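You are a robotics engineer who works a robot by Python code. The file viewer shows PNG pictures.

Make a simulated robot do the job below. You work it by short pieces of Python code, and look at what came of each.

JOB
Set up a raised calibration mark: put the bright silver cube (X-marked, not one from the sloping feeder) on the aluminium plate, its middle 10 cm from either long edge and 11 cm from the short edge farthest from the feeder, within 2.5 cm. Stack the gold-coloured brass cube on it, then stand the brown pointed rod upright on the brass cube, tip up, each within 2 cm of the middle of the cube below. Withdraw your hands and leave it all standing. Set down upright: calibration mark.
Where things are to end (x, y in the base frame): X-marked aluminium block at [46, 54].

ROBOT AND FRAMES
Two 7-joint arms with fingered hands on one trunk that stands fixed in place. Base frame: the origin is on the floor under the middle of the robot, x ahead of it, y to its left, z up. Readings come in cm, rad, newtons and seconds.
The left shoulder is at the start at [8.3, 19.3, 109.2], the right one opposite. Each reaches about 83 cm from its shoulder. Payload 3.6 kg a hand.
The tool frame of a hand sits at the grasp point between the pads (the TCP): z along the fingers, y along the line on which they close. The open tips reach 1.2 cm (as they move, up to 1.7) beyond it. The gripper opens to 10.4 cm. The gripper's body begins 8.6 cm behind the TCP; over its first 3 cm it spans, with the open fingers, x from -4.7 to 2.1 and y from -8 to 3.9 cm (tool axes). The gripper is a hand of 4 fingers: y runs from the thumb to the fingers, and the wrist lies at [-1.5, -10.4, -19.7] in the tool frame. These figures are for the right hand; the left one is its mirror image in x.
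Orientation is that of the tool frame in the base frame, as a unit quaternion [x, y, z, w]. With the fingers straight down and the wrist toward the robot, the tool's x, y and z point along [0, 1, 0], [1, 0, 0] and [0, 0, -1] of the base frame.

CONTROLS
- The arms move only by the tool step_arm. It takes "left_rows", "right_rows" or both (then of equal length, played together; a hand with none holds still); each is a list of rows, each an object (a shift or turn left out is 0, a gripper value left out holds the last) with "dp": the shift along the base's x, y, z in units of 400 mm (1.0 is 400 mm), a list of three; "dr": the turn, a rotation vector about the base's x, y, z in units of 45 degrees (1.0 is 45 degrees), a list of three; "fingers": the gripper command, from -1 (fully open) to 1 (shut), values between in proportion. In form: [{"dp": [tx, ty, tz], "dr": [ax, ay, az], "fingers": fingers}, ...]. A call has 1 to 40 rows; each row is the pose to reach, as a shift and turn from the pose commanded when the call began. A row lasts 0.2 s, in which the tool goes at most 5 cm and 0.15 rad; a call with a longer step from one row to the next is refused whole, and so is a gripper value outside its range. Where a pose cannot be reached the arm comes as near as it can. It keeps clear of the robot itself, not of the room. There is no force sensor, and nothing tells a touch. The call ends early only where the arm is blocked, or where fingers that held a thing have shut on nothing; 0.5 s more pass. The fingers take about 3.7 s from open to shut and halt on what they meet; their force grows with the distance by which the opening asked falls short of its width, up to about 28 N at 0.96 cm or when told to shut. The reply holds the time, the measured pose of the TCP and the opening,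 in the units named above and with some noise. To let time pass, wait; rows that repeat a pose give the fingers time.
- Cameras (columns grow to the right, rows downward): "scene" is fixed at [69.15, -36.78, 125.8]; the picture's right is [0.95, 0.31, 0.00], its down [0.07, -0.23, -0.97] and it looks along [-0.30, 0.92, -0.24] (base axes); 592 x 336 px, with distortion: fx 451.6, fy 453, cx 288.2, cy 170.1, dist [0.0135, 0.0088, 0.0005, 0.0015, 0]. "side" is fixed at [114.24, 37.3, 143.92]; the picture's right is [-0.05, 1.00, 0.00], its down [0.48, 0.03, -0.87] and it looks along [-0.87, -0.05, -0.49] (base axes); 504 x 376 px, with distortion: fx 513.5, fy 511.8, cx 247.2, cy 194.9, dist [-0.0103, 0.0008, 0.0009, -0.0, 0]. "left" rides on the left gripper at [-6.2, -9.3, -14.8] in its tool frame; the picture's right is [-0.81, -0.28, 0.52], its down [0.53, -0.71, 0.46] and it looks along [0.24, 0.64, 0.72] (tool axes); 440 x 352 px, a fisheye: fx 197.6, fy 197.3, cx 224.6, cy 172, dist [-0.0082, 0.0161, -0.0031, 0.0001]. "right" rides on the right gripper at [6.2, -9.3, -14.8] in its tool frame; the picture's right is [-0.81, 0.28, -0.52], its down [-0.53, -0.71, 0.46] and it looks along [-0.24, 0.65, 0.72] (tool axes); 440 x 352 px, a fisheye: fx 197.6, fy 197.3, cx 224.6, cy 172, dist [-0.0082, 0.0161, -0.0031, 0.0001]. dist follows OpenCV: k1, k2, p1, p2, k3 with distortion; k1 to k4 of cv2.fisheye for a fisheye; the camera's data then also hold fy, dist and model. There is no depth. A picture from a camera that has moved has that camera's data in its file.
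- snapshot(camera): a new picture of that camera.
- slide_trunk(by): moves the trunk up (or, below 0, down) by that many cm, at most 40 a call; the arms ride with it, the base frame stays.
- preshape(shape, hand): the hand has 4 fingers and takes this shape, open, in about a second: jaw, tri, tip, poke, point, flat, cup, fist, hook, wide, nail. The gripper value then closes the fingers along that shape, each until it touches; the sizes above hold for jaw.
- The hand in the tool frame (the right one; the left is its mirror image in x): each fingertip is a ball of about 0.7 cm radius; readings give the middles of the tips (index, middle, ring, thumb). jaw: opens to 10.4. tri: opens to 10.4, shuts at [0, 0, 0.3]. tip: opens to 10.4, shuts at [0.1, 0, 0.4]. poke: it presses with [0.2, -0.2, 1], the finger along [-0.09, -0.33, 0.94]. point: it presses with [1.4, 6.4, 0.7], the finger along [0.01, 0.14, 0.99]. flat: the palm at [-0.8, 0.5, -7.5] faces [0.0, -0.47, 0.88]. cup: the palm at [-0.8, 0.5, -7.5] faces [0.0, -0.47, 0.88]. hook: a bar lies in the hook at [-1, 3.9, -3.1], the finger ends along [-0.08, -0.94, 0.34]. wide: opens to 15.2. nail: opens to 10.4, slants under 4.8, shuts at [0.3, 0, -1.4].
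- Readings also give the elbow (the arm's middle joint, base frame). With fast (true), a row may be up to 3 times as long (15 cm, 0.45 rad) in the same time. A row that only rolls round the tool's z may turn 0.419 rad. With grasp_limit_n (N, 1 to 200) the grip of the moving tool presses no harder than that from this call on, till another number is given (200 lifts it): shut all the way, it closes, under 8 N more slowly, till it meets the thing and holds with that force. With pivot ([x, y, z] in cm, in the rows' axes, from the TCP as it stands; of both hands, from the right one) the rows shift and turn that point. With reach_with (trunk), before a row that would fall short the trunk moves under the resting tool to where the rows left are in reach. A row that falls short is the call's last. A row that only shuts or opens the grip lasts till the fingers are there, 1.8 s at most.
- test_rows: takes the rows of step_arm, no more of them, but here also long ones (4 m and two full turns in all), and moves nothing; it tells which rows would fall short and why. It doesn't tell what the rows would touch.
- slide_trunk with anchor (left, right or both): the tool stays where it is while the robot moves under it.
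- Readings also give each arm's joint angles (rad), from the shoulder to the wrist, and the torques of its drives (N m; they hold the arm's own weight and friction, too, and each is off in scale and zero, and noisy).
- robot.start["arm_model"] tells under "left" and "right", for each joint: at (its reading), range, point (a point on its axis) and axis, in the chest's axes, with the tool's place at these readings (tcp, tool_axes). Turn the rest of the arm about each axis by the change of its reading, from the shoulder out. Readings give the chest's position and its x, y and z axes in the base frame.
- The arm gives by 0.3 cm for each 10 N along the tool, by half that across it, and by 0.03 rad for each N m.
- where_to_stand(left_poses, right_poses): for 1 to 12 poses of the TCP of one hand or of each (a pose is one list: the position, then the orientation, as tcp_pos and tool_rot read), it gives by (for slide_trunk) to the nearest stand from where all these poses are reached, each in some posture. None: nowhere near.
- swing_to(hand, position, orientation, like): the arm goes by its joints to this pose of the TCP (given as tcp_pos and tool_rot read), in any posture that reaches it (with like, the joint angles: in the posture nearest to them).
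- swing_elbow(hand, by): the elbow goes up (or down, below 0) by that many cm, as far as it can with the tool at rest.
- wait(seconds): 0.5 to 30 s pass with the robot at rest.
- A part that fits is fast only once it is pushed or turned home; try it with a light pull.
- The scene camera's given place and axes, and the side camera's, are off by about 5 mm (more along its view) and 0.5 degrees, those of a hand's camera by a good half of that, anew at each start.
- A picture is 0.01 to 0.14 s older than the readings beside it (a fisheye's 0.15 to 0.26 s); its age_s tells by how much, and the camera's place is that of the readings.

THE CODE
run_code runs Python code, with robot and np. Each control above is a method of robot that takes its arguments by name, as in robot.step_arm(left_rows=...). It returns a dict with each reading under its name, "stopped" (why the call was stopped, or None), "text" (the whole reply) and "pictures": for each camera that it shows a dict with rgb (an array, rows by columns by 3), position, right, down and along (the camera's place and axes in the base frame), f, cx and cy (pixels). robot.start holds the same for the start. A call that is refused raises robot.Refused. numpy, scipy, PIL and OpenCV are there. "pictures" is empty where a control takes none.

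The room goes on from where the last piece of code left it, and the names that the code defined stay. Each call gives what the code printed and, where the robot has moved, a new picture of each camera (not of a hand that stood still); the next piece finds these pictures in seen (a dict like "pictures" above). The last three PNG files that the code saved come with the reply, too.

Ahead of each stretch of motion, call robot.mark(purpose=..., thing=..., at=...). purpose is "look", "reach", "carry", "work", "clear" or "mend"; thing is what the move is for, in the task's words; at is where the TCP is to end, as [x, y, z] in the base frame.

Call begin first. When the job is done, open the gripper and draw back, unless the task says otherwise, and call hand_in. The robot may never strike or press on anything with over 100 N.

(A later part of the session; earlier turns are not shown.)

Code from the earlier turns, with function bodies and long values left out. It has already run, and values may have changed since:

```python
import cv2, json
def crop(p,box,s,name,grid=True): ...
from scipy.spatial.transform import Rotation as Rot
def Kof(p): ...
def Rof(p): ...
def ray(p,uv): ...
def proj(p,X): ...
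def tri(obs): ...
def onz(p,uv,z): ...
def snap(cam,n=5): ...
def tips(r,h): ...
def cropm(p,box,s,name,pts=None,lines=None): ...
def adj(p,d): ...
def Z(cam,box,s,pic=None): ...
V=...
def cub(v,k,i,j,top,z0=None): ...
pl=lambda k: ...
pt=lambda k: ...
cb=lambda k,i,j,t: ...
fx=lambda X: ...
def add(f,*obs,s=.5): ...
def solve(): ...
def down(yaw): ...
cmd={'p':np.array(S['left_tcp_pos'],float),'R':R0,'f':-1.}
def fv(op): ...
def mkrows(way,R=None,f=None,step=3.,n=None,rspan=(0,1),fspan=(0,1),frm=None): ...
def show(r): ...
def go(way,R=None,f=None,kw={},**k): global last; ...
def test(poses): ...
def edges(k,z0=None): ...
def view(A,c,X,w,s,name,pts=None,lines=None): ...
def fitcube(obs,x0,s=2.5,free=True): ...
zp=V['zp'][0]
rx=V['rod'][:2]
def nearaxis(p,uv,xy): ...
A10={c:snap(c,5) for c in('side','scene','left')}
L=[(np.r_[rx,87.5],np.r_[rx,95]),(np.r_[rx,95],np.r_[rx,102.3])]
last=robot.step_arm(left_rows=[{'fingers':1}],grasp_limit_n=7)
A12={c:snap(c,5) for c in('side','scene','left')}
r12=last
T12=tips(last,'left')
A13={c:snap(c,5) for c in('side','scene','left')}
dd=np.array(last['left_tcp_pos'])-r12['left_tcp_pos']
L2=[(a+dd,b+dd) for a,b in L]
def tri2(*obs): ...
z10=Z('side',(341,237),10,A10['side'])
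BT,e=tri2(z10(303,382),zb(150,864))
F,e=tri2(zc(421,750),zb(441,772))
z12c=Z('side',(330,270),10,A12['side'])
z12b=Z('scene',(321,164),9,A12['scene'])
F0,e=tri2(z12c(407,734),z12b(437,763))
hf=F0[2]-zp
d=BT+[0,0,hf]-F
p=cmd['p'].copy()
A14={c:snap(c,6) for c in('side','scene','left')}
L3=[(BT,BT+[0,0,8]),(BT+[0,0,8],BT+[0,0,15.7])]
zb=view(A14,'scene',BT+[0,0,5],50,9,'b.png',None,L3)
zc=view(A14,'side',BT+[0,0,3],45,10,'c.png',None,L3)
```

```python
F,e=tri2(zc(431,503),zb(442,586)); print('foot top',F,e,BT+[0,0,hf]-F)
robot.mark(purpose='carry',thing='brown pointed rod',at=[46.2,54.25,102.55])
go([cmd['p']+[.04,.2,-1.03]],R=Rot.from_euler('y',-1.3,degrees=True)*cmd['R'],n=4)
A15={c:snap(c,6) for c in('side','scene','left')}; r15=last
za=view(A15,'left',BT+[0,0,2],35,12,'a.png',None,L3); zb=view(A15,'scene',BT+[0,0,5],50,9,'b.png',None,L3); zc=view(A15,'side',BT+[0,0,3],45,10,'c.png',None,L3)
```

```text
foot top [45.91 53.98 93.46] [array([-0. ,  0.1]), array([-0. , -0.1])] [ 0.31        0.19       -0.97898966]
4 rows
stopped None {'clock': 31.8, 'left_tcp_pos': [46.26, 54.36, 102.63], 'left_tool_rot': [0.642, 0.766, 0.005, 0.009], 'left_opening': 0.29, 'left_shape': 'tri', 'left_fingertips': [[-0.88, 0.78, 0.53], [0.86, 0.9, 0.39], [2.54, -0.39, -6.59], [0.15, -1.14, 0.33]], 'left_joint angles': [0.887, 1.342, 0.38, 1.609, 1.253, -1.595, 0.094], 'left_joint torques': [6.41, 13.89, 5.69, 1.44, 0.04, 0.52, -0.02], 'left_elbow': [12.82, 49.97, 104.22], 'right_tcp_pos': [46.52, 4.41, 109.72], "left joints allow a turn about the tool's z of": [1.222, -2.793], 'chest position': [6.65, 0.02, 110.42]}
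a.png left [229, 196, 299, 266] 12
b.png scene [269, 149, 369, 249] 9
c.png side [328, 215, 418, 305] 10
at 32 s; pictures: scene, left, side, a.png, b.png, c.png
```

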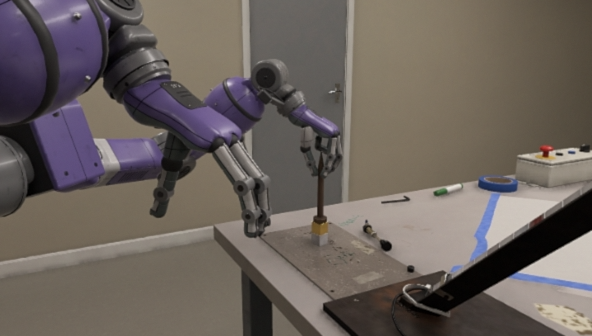

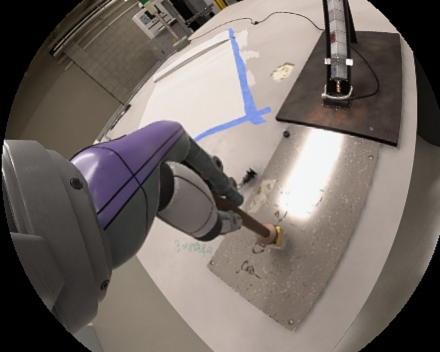

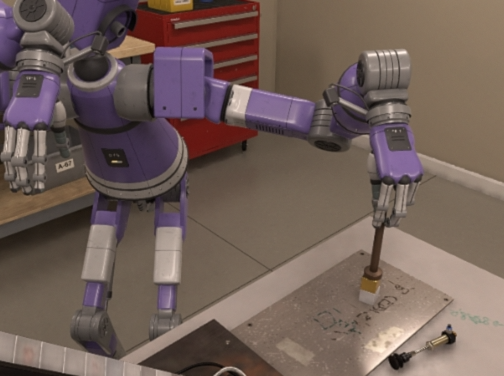

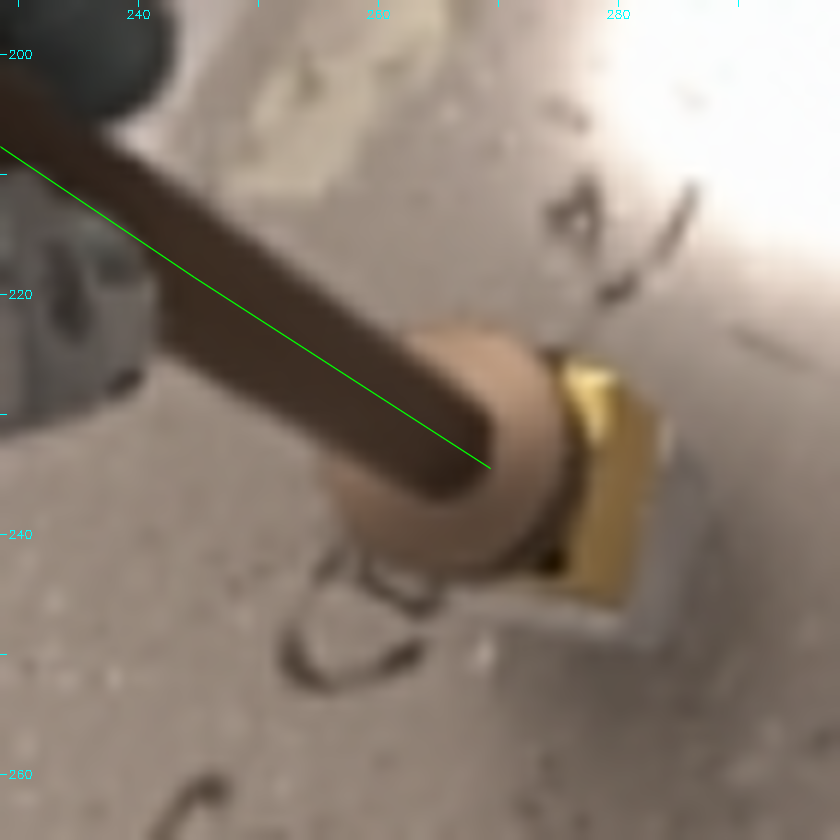

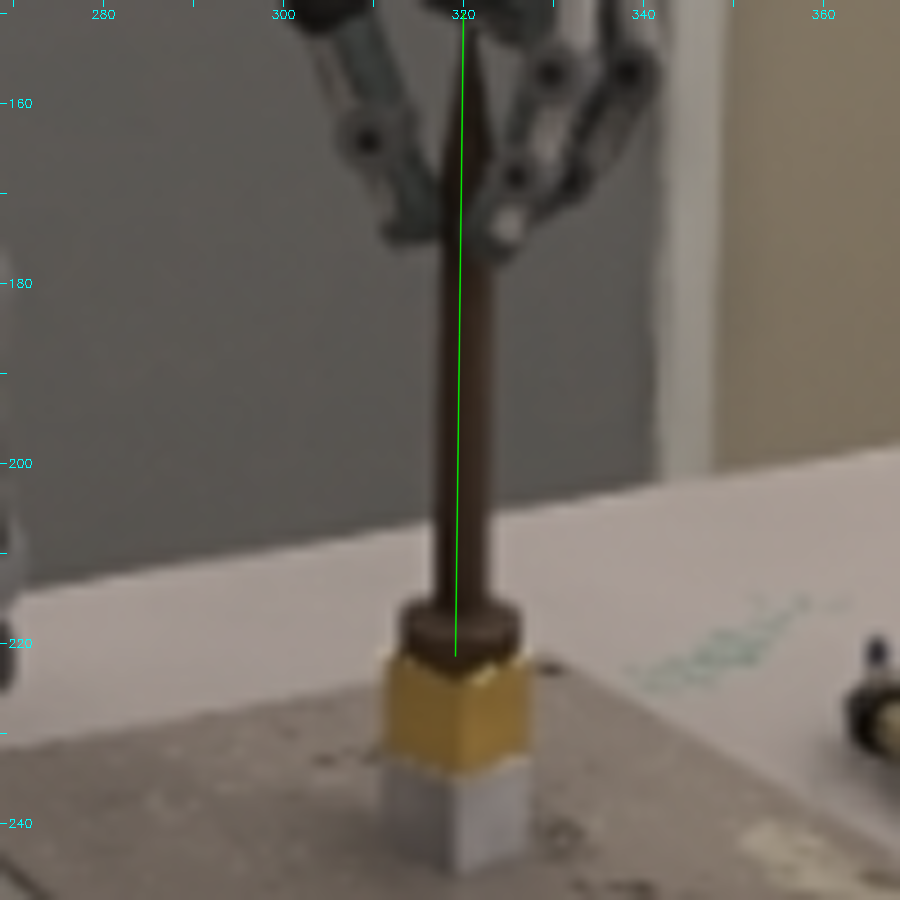

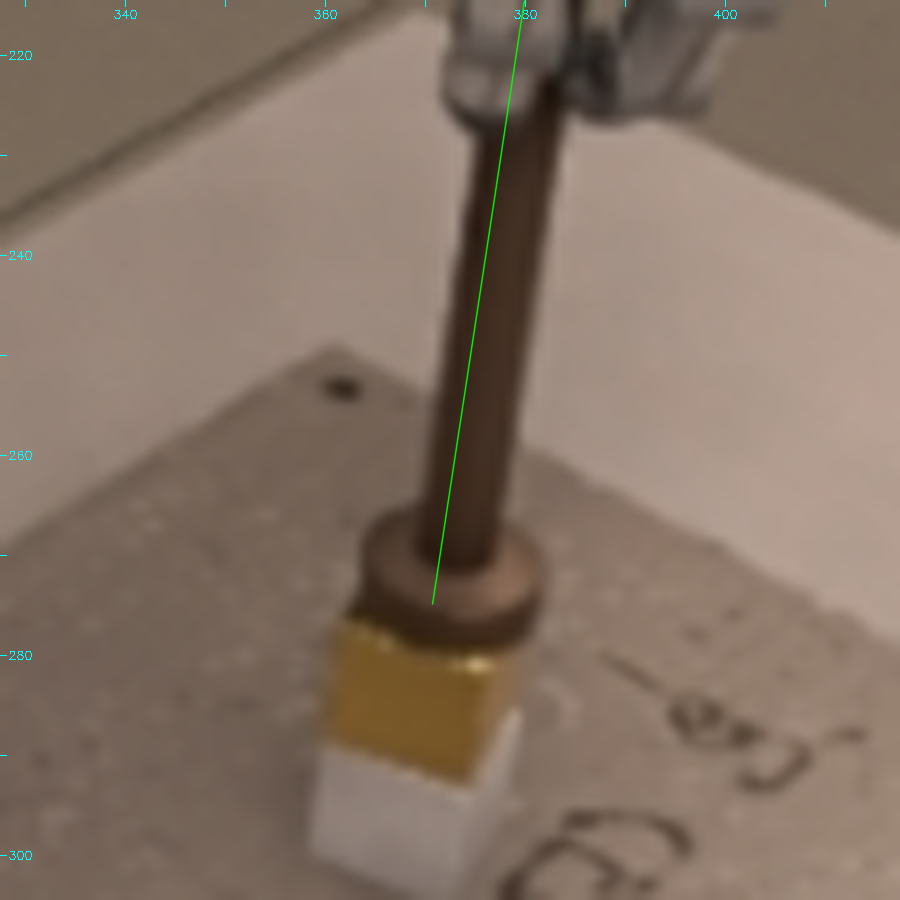

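```python
F,e=tri2(zc(455,557),zb(461,621)); print('foot top',F,e,BT+[0,0,hf]-F)
view(A15,'scene',BT,14,28,'a.png'); view(A15,'side',BT,18,22,'b.png')
# template shift of the foot between hover and now
def shift(a,b,box):
    x0,y0,x1,y1=box; s=10; up=lambda im:cv2.resize(np.ascontiguousarray(im),None,fx=s,fy=s,interpolation=cv2.INTER_CUBIC)
    m=cv2.matchTemplate(up(b[y0-10:y1+10,x0-10:x1+10]),up(a[y0:y1,x0:x1]),cv2.TM_CCOEFF_NORMED); return np.array(cv2.minMaxLoc(m)[3])/s-10
print(shift(A14['scene']['rgb'],A15['scene']['rgb'],(309,207,327,217)), shift(A14['side']['rgb'],A15['side']['rgb'],(360,256,382,270)))
```

```text
foot top [46.24 54.41 92.54] [array([-0.1,  0.5]), array([-0.2, -0.4])] [-0.02       -0.24       -0.05898966]
a.png scene [305, 207, 333, 235] 28
b.png side [353, 257, 389, 293] 22
[2.  3.4] [2.4 5.2]
at 32 s; pictures: a.png, b.png
```

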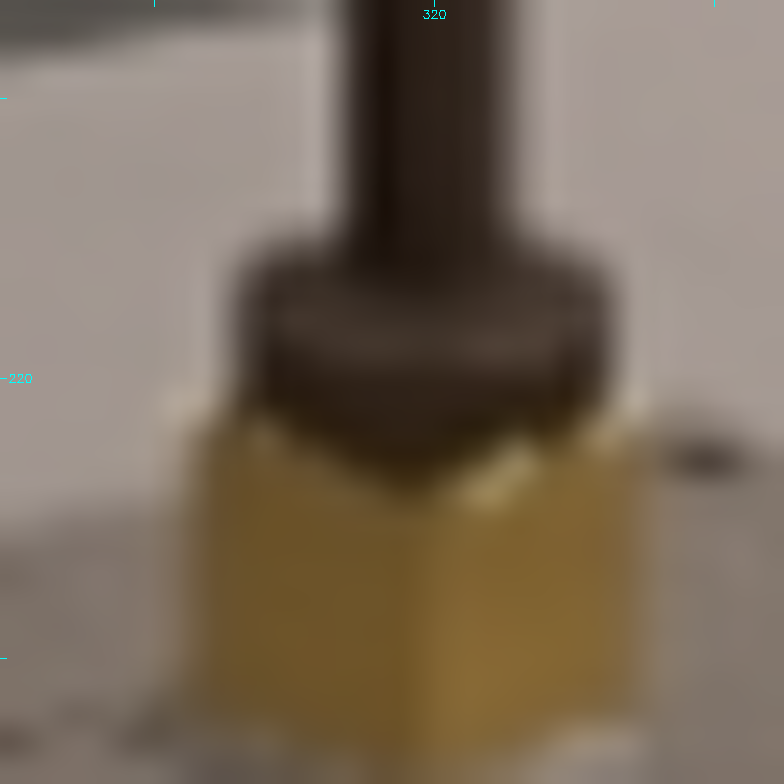

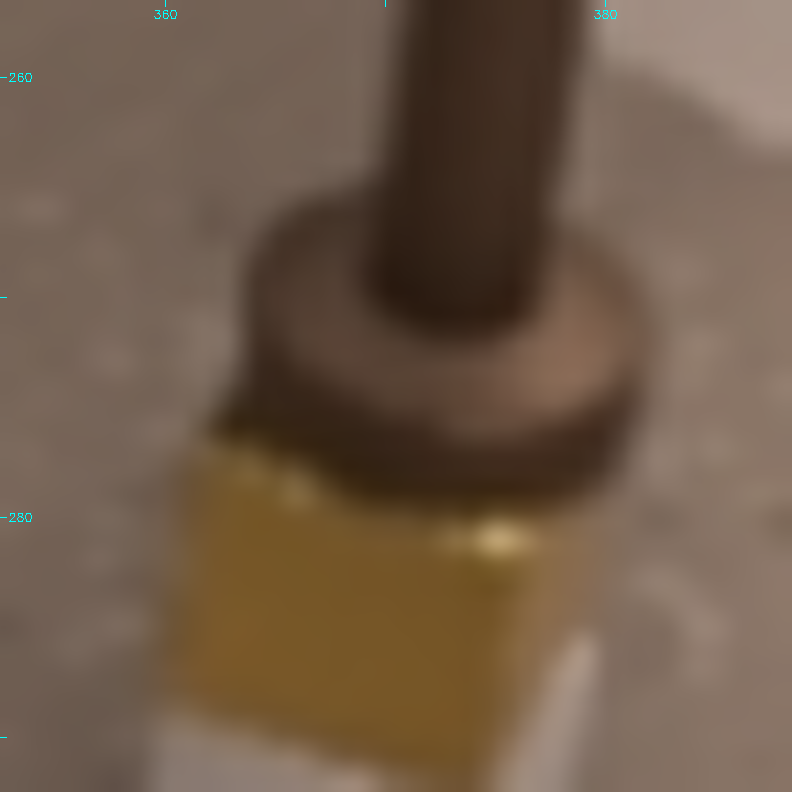

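```python
go([cmd['p']+[0,-.1,-.16]],n=1)
robot.mark(purpose='clear',thing='brown pointed rod',at=[40,47,113])
last=robot.step_arm(left_rows=[{'fingers':fv(5.0)}]); cmd['f']=fv(5.0); show(last)
A16={c:snap(c,4) for c in('side','scene','left')}
za=view(A16,'left',BT+[0,0,7],50,9,'a.png',None,L3); zb=view(A16,'scene',BT+[0,0,8],55,8,'b.png',None,L3)
```

```text
1 rows
stopped None {'clock': 32.5, 'left_tcp_pos': [46.09, 54.17, 102.6], 'left_tool_rot': [0.642, 0.767, 0.005, 0.009], 'left_opening': 0.3, 'left_shape': 'tri', 'left_fingertips': [[-1.03, 0.64, 0.49], [0.89, 0.92, 0.27], [2.54, -0.39, -6.59], [-0.02, -1.17, 0.29]], 'left_joint angles': [0.885, 1.339, 0.382, 1.613, 1.251, -1.595, 0.096], 'left_joint torques': [5.26, 12.54, 5.19, 1.68, 0.04, 0.15, -0.03], 'left_elbow': [12.83, 49.75, 104.34], 'right_tcp_pos': [46.51, 4.41, 109.72], "left joints allow a turn about the tool's z of": [1.222, -2.793], 'chest position': [6.64, 0.01, 110.42]}
stopped None {'clock': 34.1, 'left_tcp_pos': [46.27, 54.35, 102.33], 'left_tool_rot': [0.642, 0.767, 0.004, 0.008], 'left_opening': 4.92, 'left_shape': 'tri', 'left_fingertips': [[-0.88, 3.17, 0.39], [0.97, 3.26, 0.42], [2.51, -0.74, -5.63], [-0.04, -3.42, 0.25]], 'left_joint angles': [0.876, 1.33, 0.393, 1.616, 1.244, -1.599, 0.094], 'left_joint torques': [7.35, 14.6, 6.24, 1.8, 0.02, 0.66, 0.01], 'left_elbow': [12.89, 50.02, 104.24], 'right_tcp_pos': [46.52, 4.42, 109.72], "left joints allow a turn about the tool's z of": [1.222, -2.793], 'chest position': [6.66, 0.03, 110.42]}
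a.png left [195, 171, 295, 271] 9
b.png scene [265, 131, 375, 241] 8
at 34 s; pictures: scene, left, side, a.png, b.png
```

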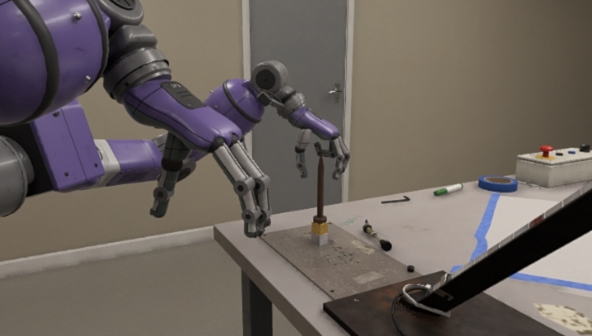

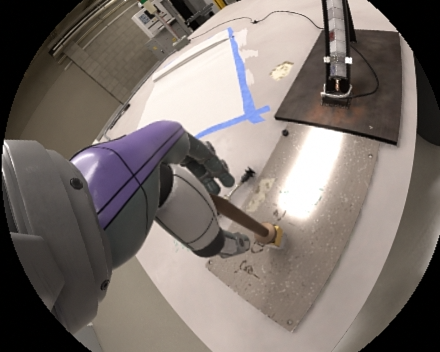

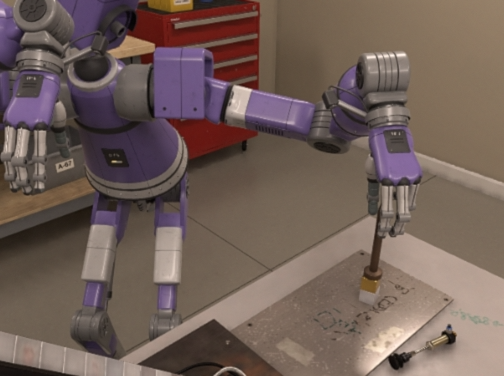

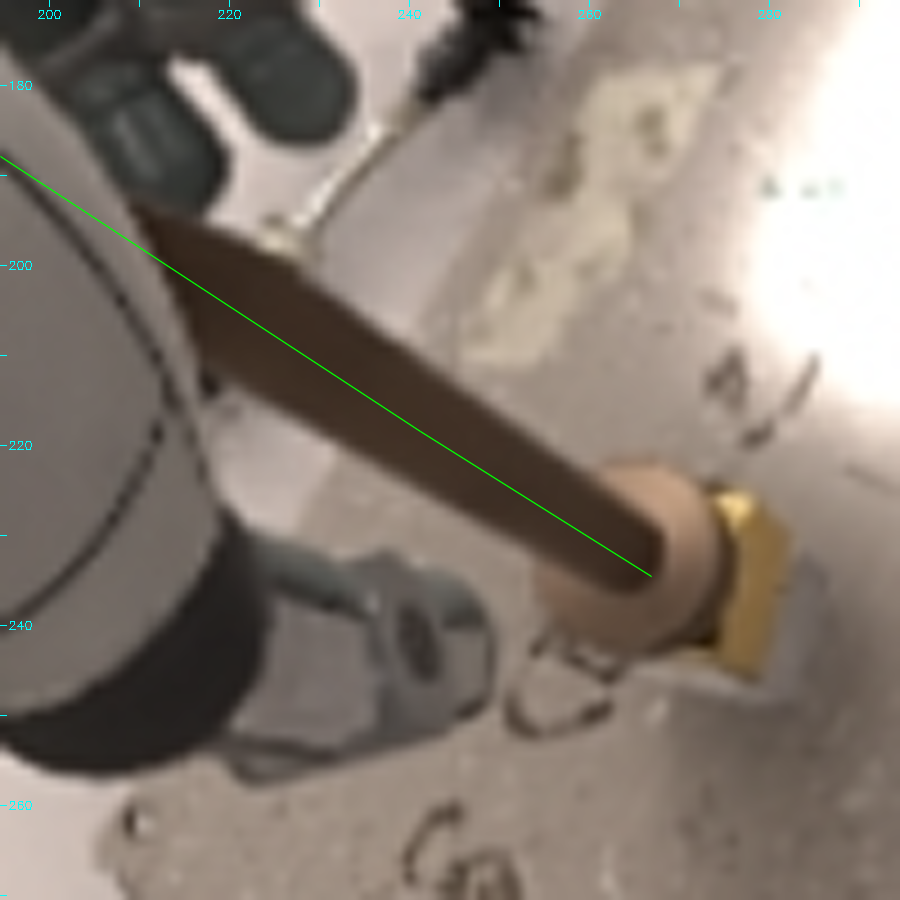

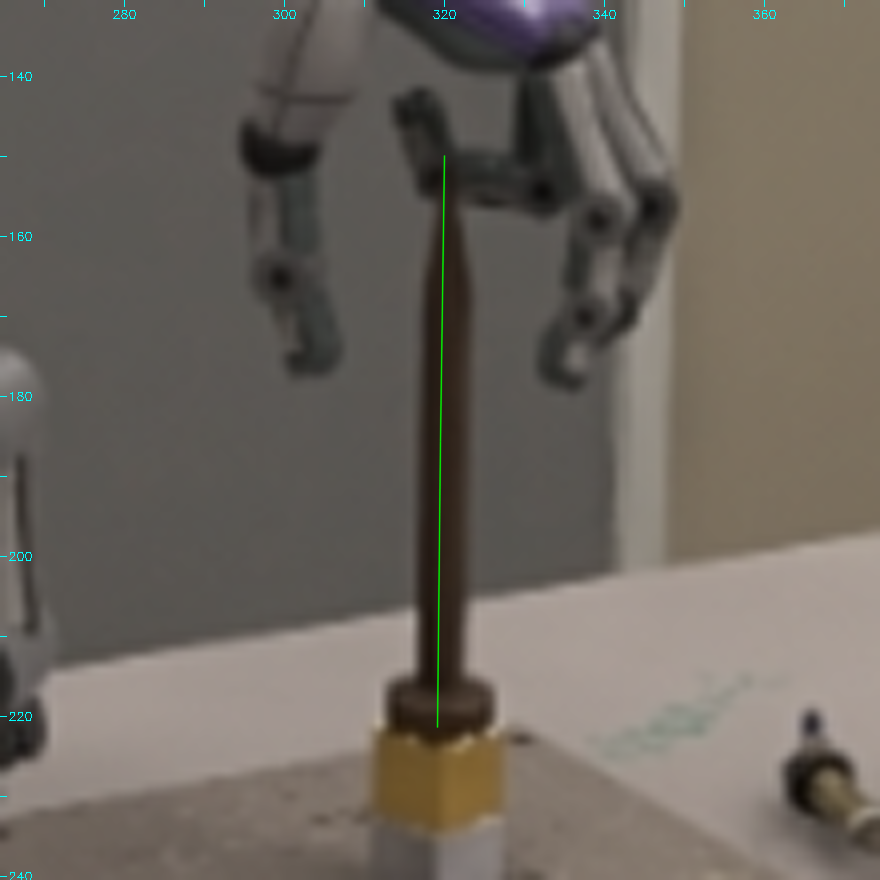

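```python
p=cmd['p'].copy()
way=[p+[0,.1,5],p+[-.1,.1,9.5],(44.5,51.5,115),(41,43.5,116)]
t=robot.test_rows(left_rows=mkrows(way,None,-1.,step=3.2,fspan=(0,.8)))['text']; print(t)
if t.startswith('every row'):
    robot.mark(purpose='clear',thing='calibration mark',at=[41,43.5,116])
    go(way,f=-1.,step=3.2,fspan=(0,.8))
    A17={c:snap(c,6) for c in('side','scene','left')}
    za=view(A17,'left',BT+[0,0,3],55,8,'a.png'); zb=view(A17,'scene',BT+[0,0,5],58,8,'b.png'); zc=view(A17,'side',BT+[0,0,5],62,8,'c.png')
```

```text
every row is in reach
left fingertips at the last pose, as now bent (base frame): [[44.2, 43.4, 115.7], [43.9, 45.0, 115.7], [39.7, 45.9, 121.6], [37.6, 43.0, 115.7]]
11 rows
stopped None {'clock': 36.7, 'left_tcp_pos': [40.91, 43.56, 116.0], 'left_tool_rot': [0.641, 0.767, 0.007, 0.009], 'left_opening': 9.85, 'left_shape': 'tri', 'left_fingertips': [[-0.87, 5.63, 0.38], [0.92, 5.9, 0.37], [2.51, -0.74, -5.63], [0.04, -5.96, 0.24]], 'left_joint angles': [1.014, 1.854, 0.241, 1.813, 1.738, -1.545, 0.447], 'left_joint torques': [4.15, 11.58, 6.43, -2.1, -0.14, 0.7, 0.05], 'left_elbow': [6.84, 48.98, 119.12], 'right_tcp_pos': [46.52, 4.44, 109.71], "left joints allow a turn about the tool's z of": [1.745, -2.094], 'chest position': [6.66, -0.06, 110.33]}
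a.png left [177, 181, 287, 291] 8
b.png scene [261, 141, 377, 257] 8
c.png side [313, 188, 437, 312] 8
at 37 s; pictures: scene, left, side, a.png, b.png, c.png
```

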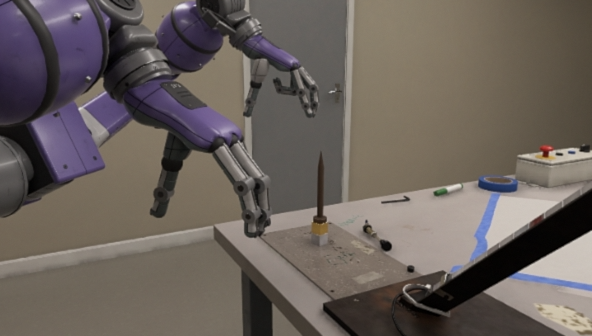

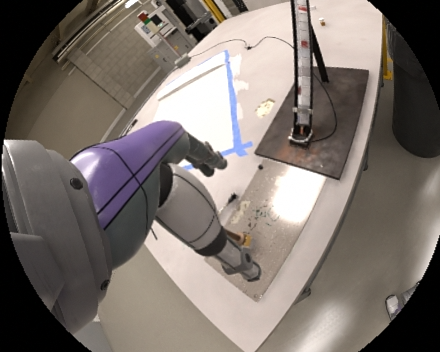

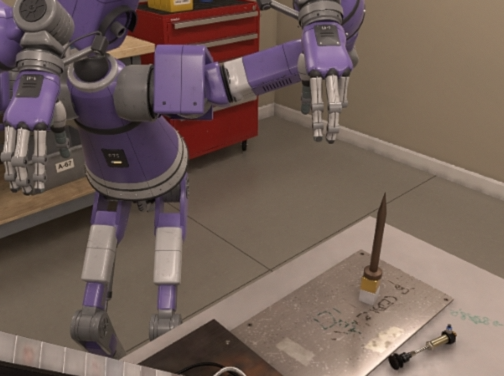

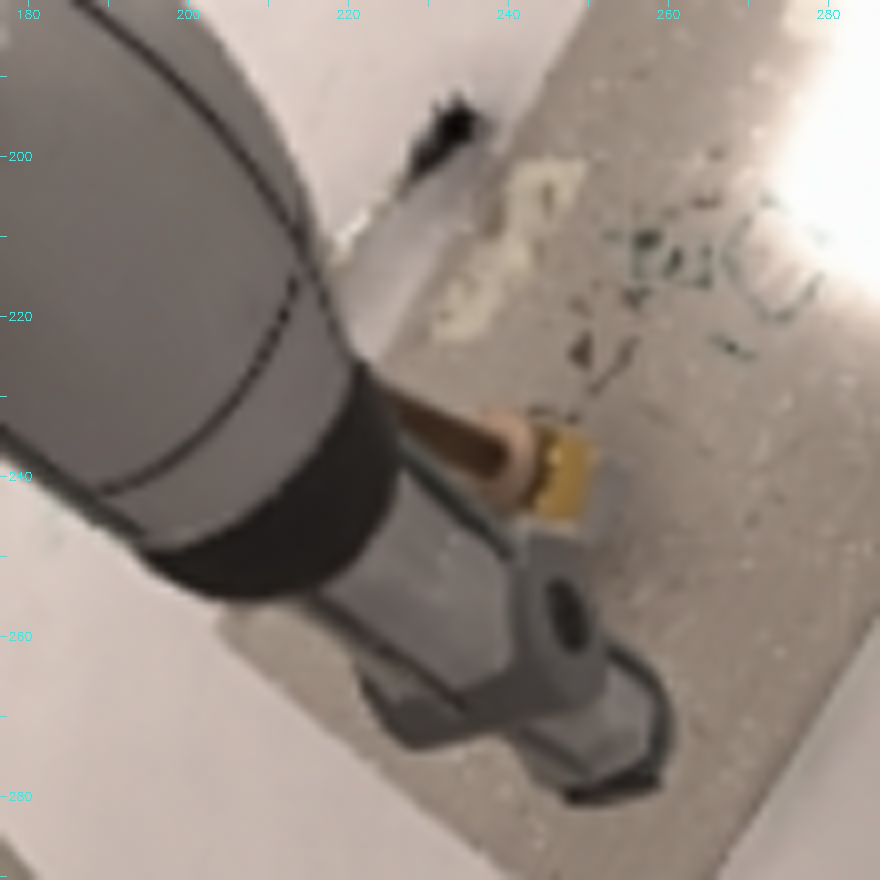

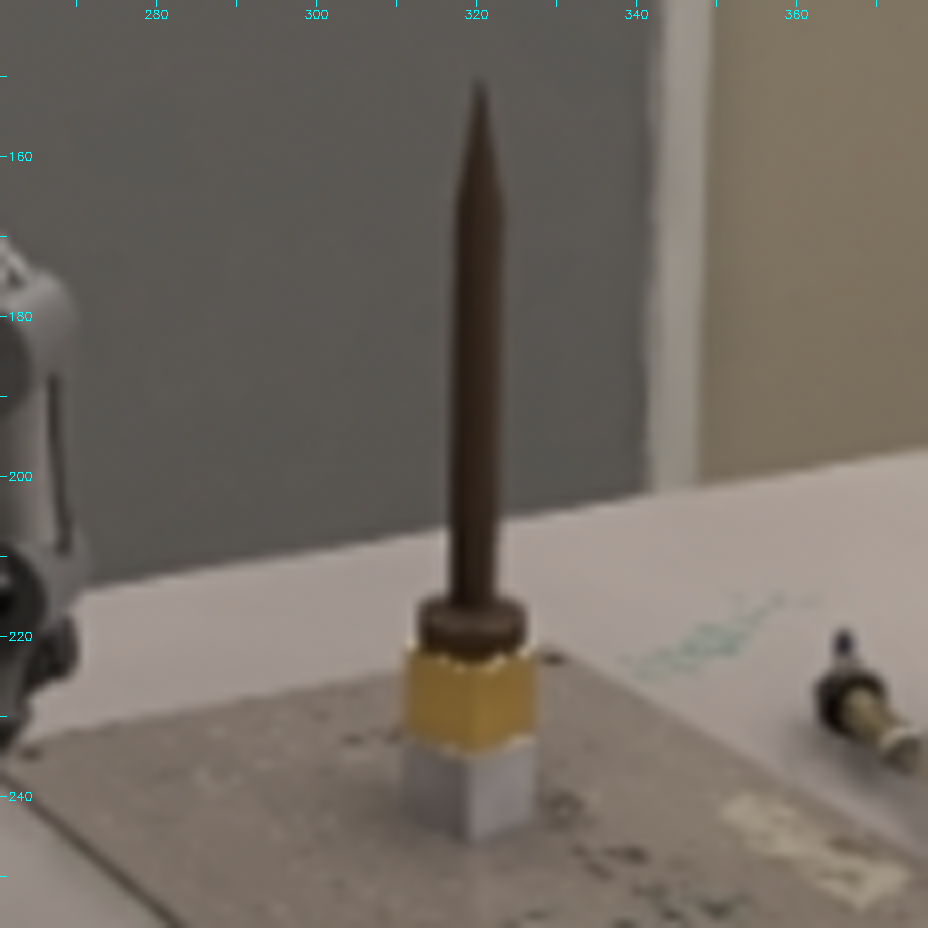

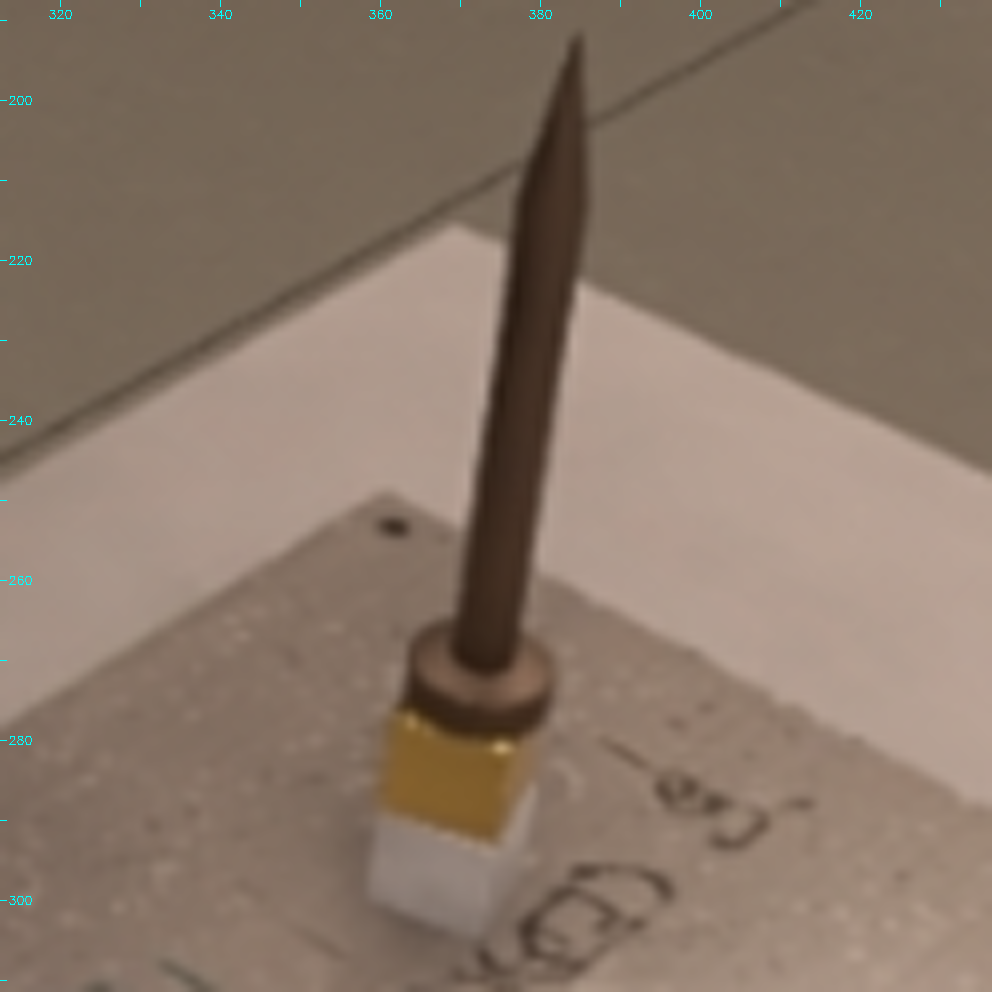

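```python
tp,_=tri2(zc(579,30),zb(480,73)); ft,_=tri2(zc(483,662),zb(473,612)); print('tip',tp,'foot',ft,'lean',np.degrees(np.arctan2(np.linalg.norm((tp-ft)[:2]),(tp-ft)[2])))
s=V['S2'][:2]; u=V['h3']-V['h1']; u/=np.linalg.norm(u); n=np.array([-u[1],u[0]])
print('silver',s,'long edges',(s-V['c1'])@n,(V['c2']-s)@n,'short edge',(s-(V['c1']+V['c2'])/2)@u,'brass off',np.linalg.norm(BT[:2]-s),'rod off',np.linalg.norm(ft[:2]-BT[:2]))
print('silver moved px',shift(A10['scene']['rgb'],A17['scene']['rgb'],(308,226,330,248)))
n2=snap('side',3); print('rod moved px',shift(A17['side']['rgb'],n2['rgb'],(370,188,392,230)))
```

```text
tip [ 46.28  54.38 107.37] foot [46.26 54.39 92.61] lean 0.08680024376845576
silver [46.18940709 54.30085171] long edges 9.91452830561303 9.541141097968094 short edge 10.98739329441591 brass off 0.1343804203121976 rod off 0.22360679774997771
silver moved px [0.  0.1]
rod moved px [0. 0.]
at 37 s; pictures: none, as the robot has not moved
```

Request:
hand_in()

```text
Handed in.
```

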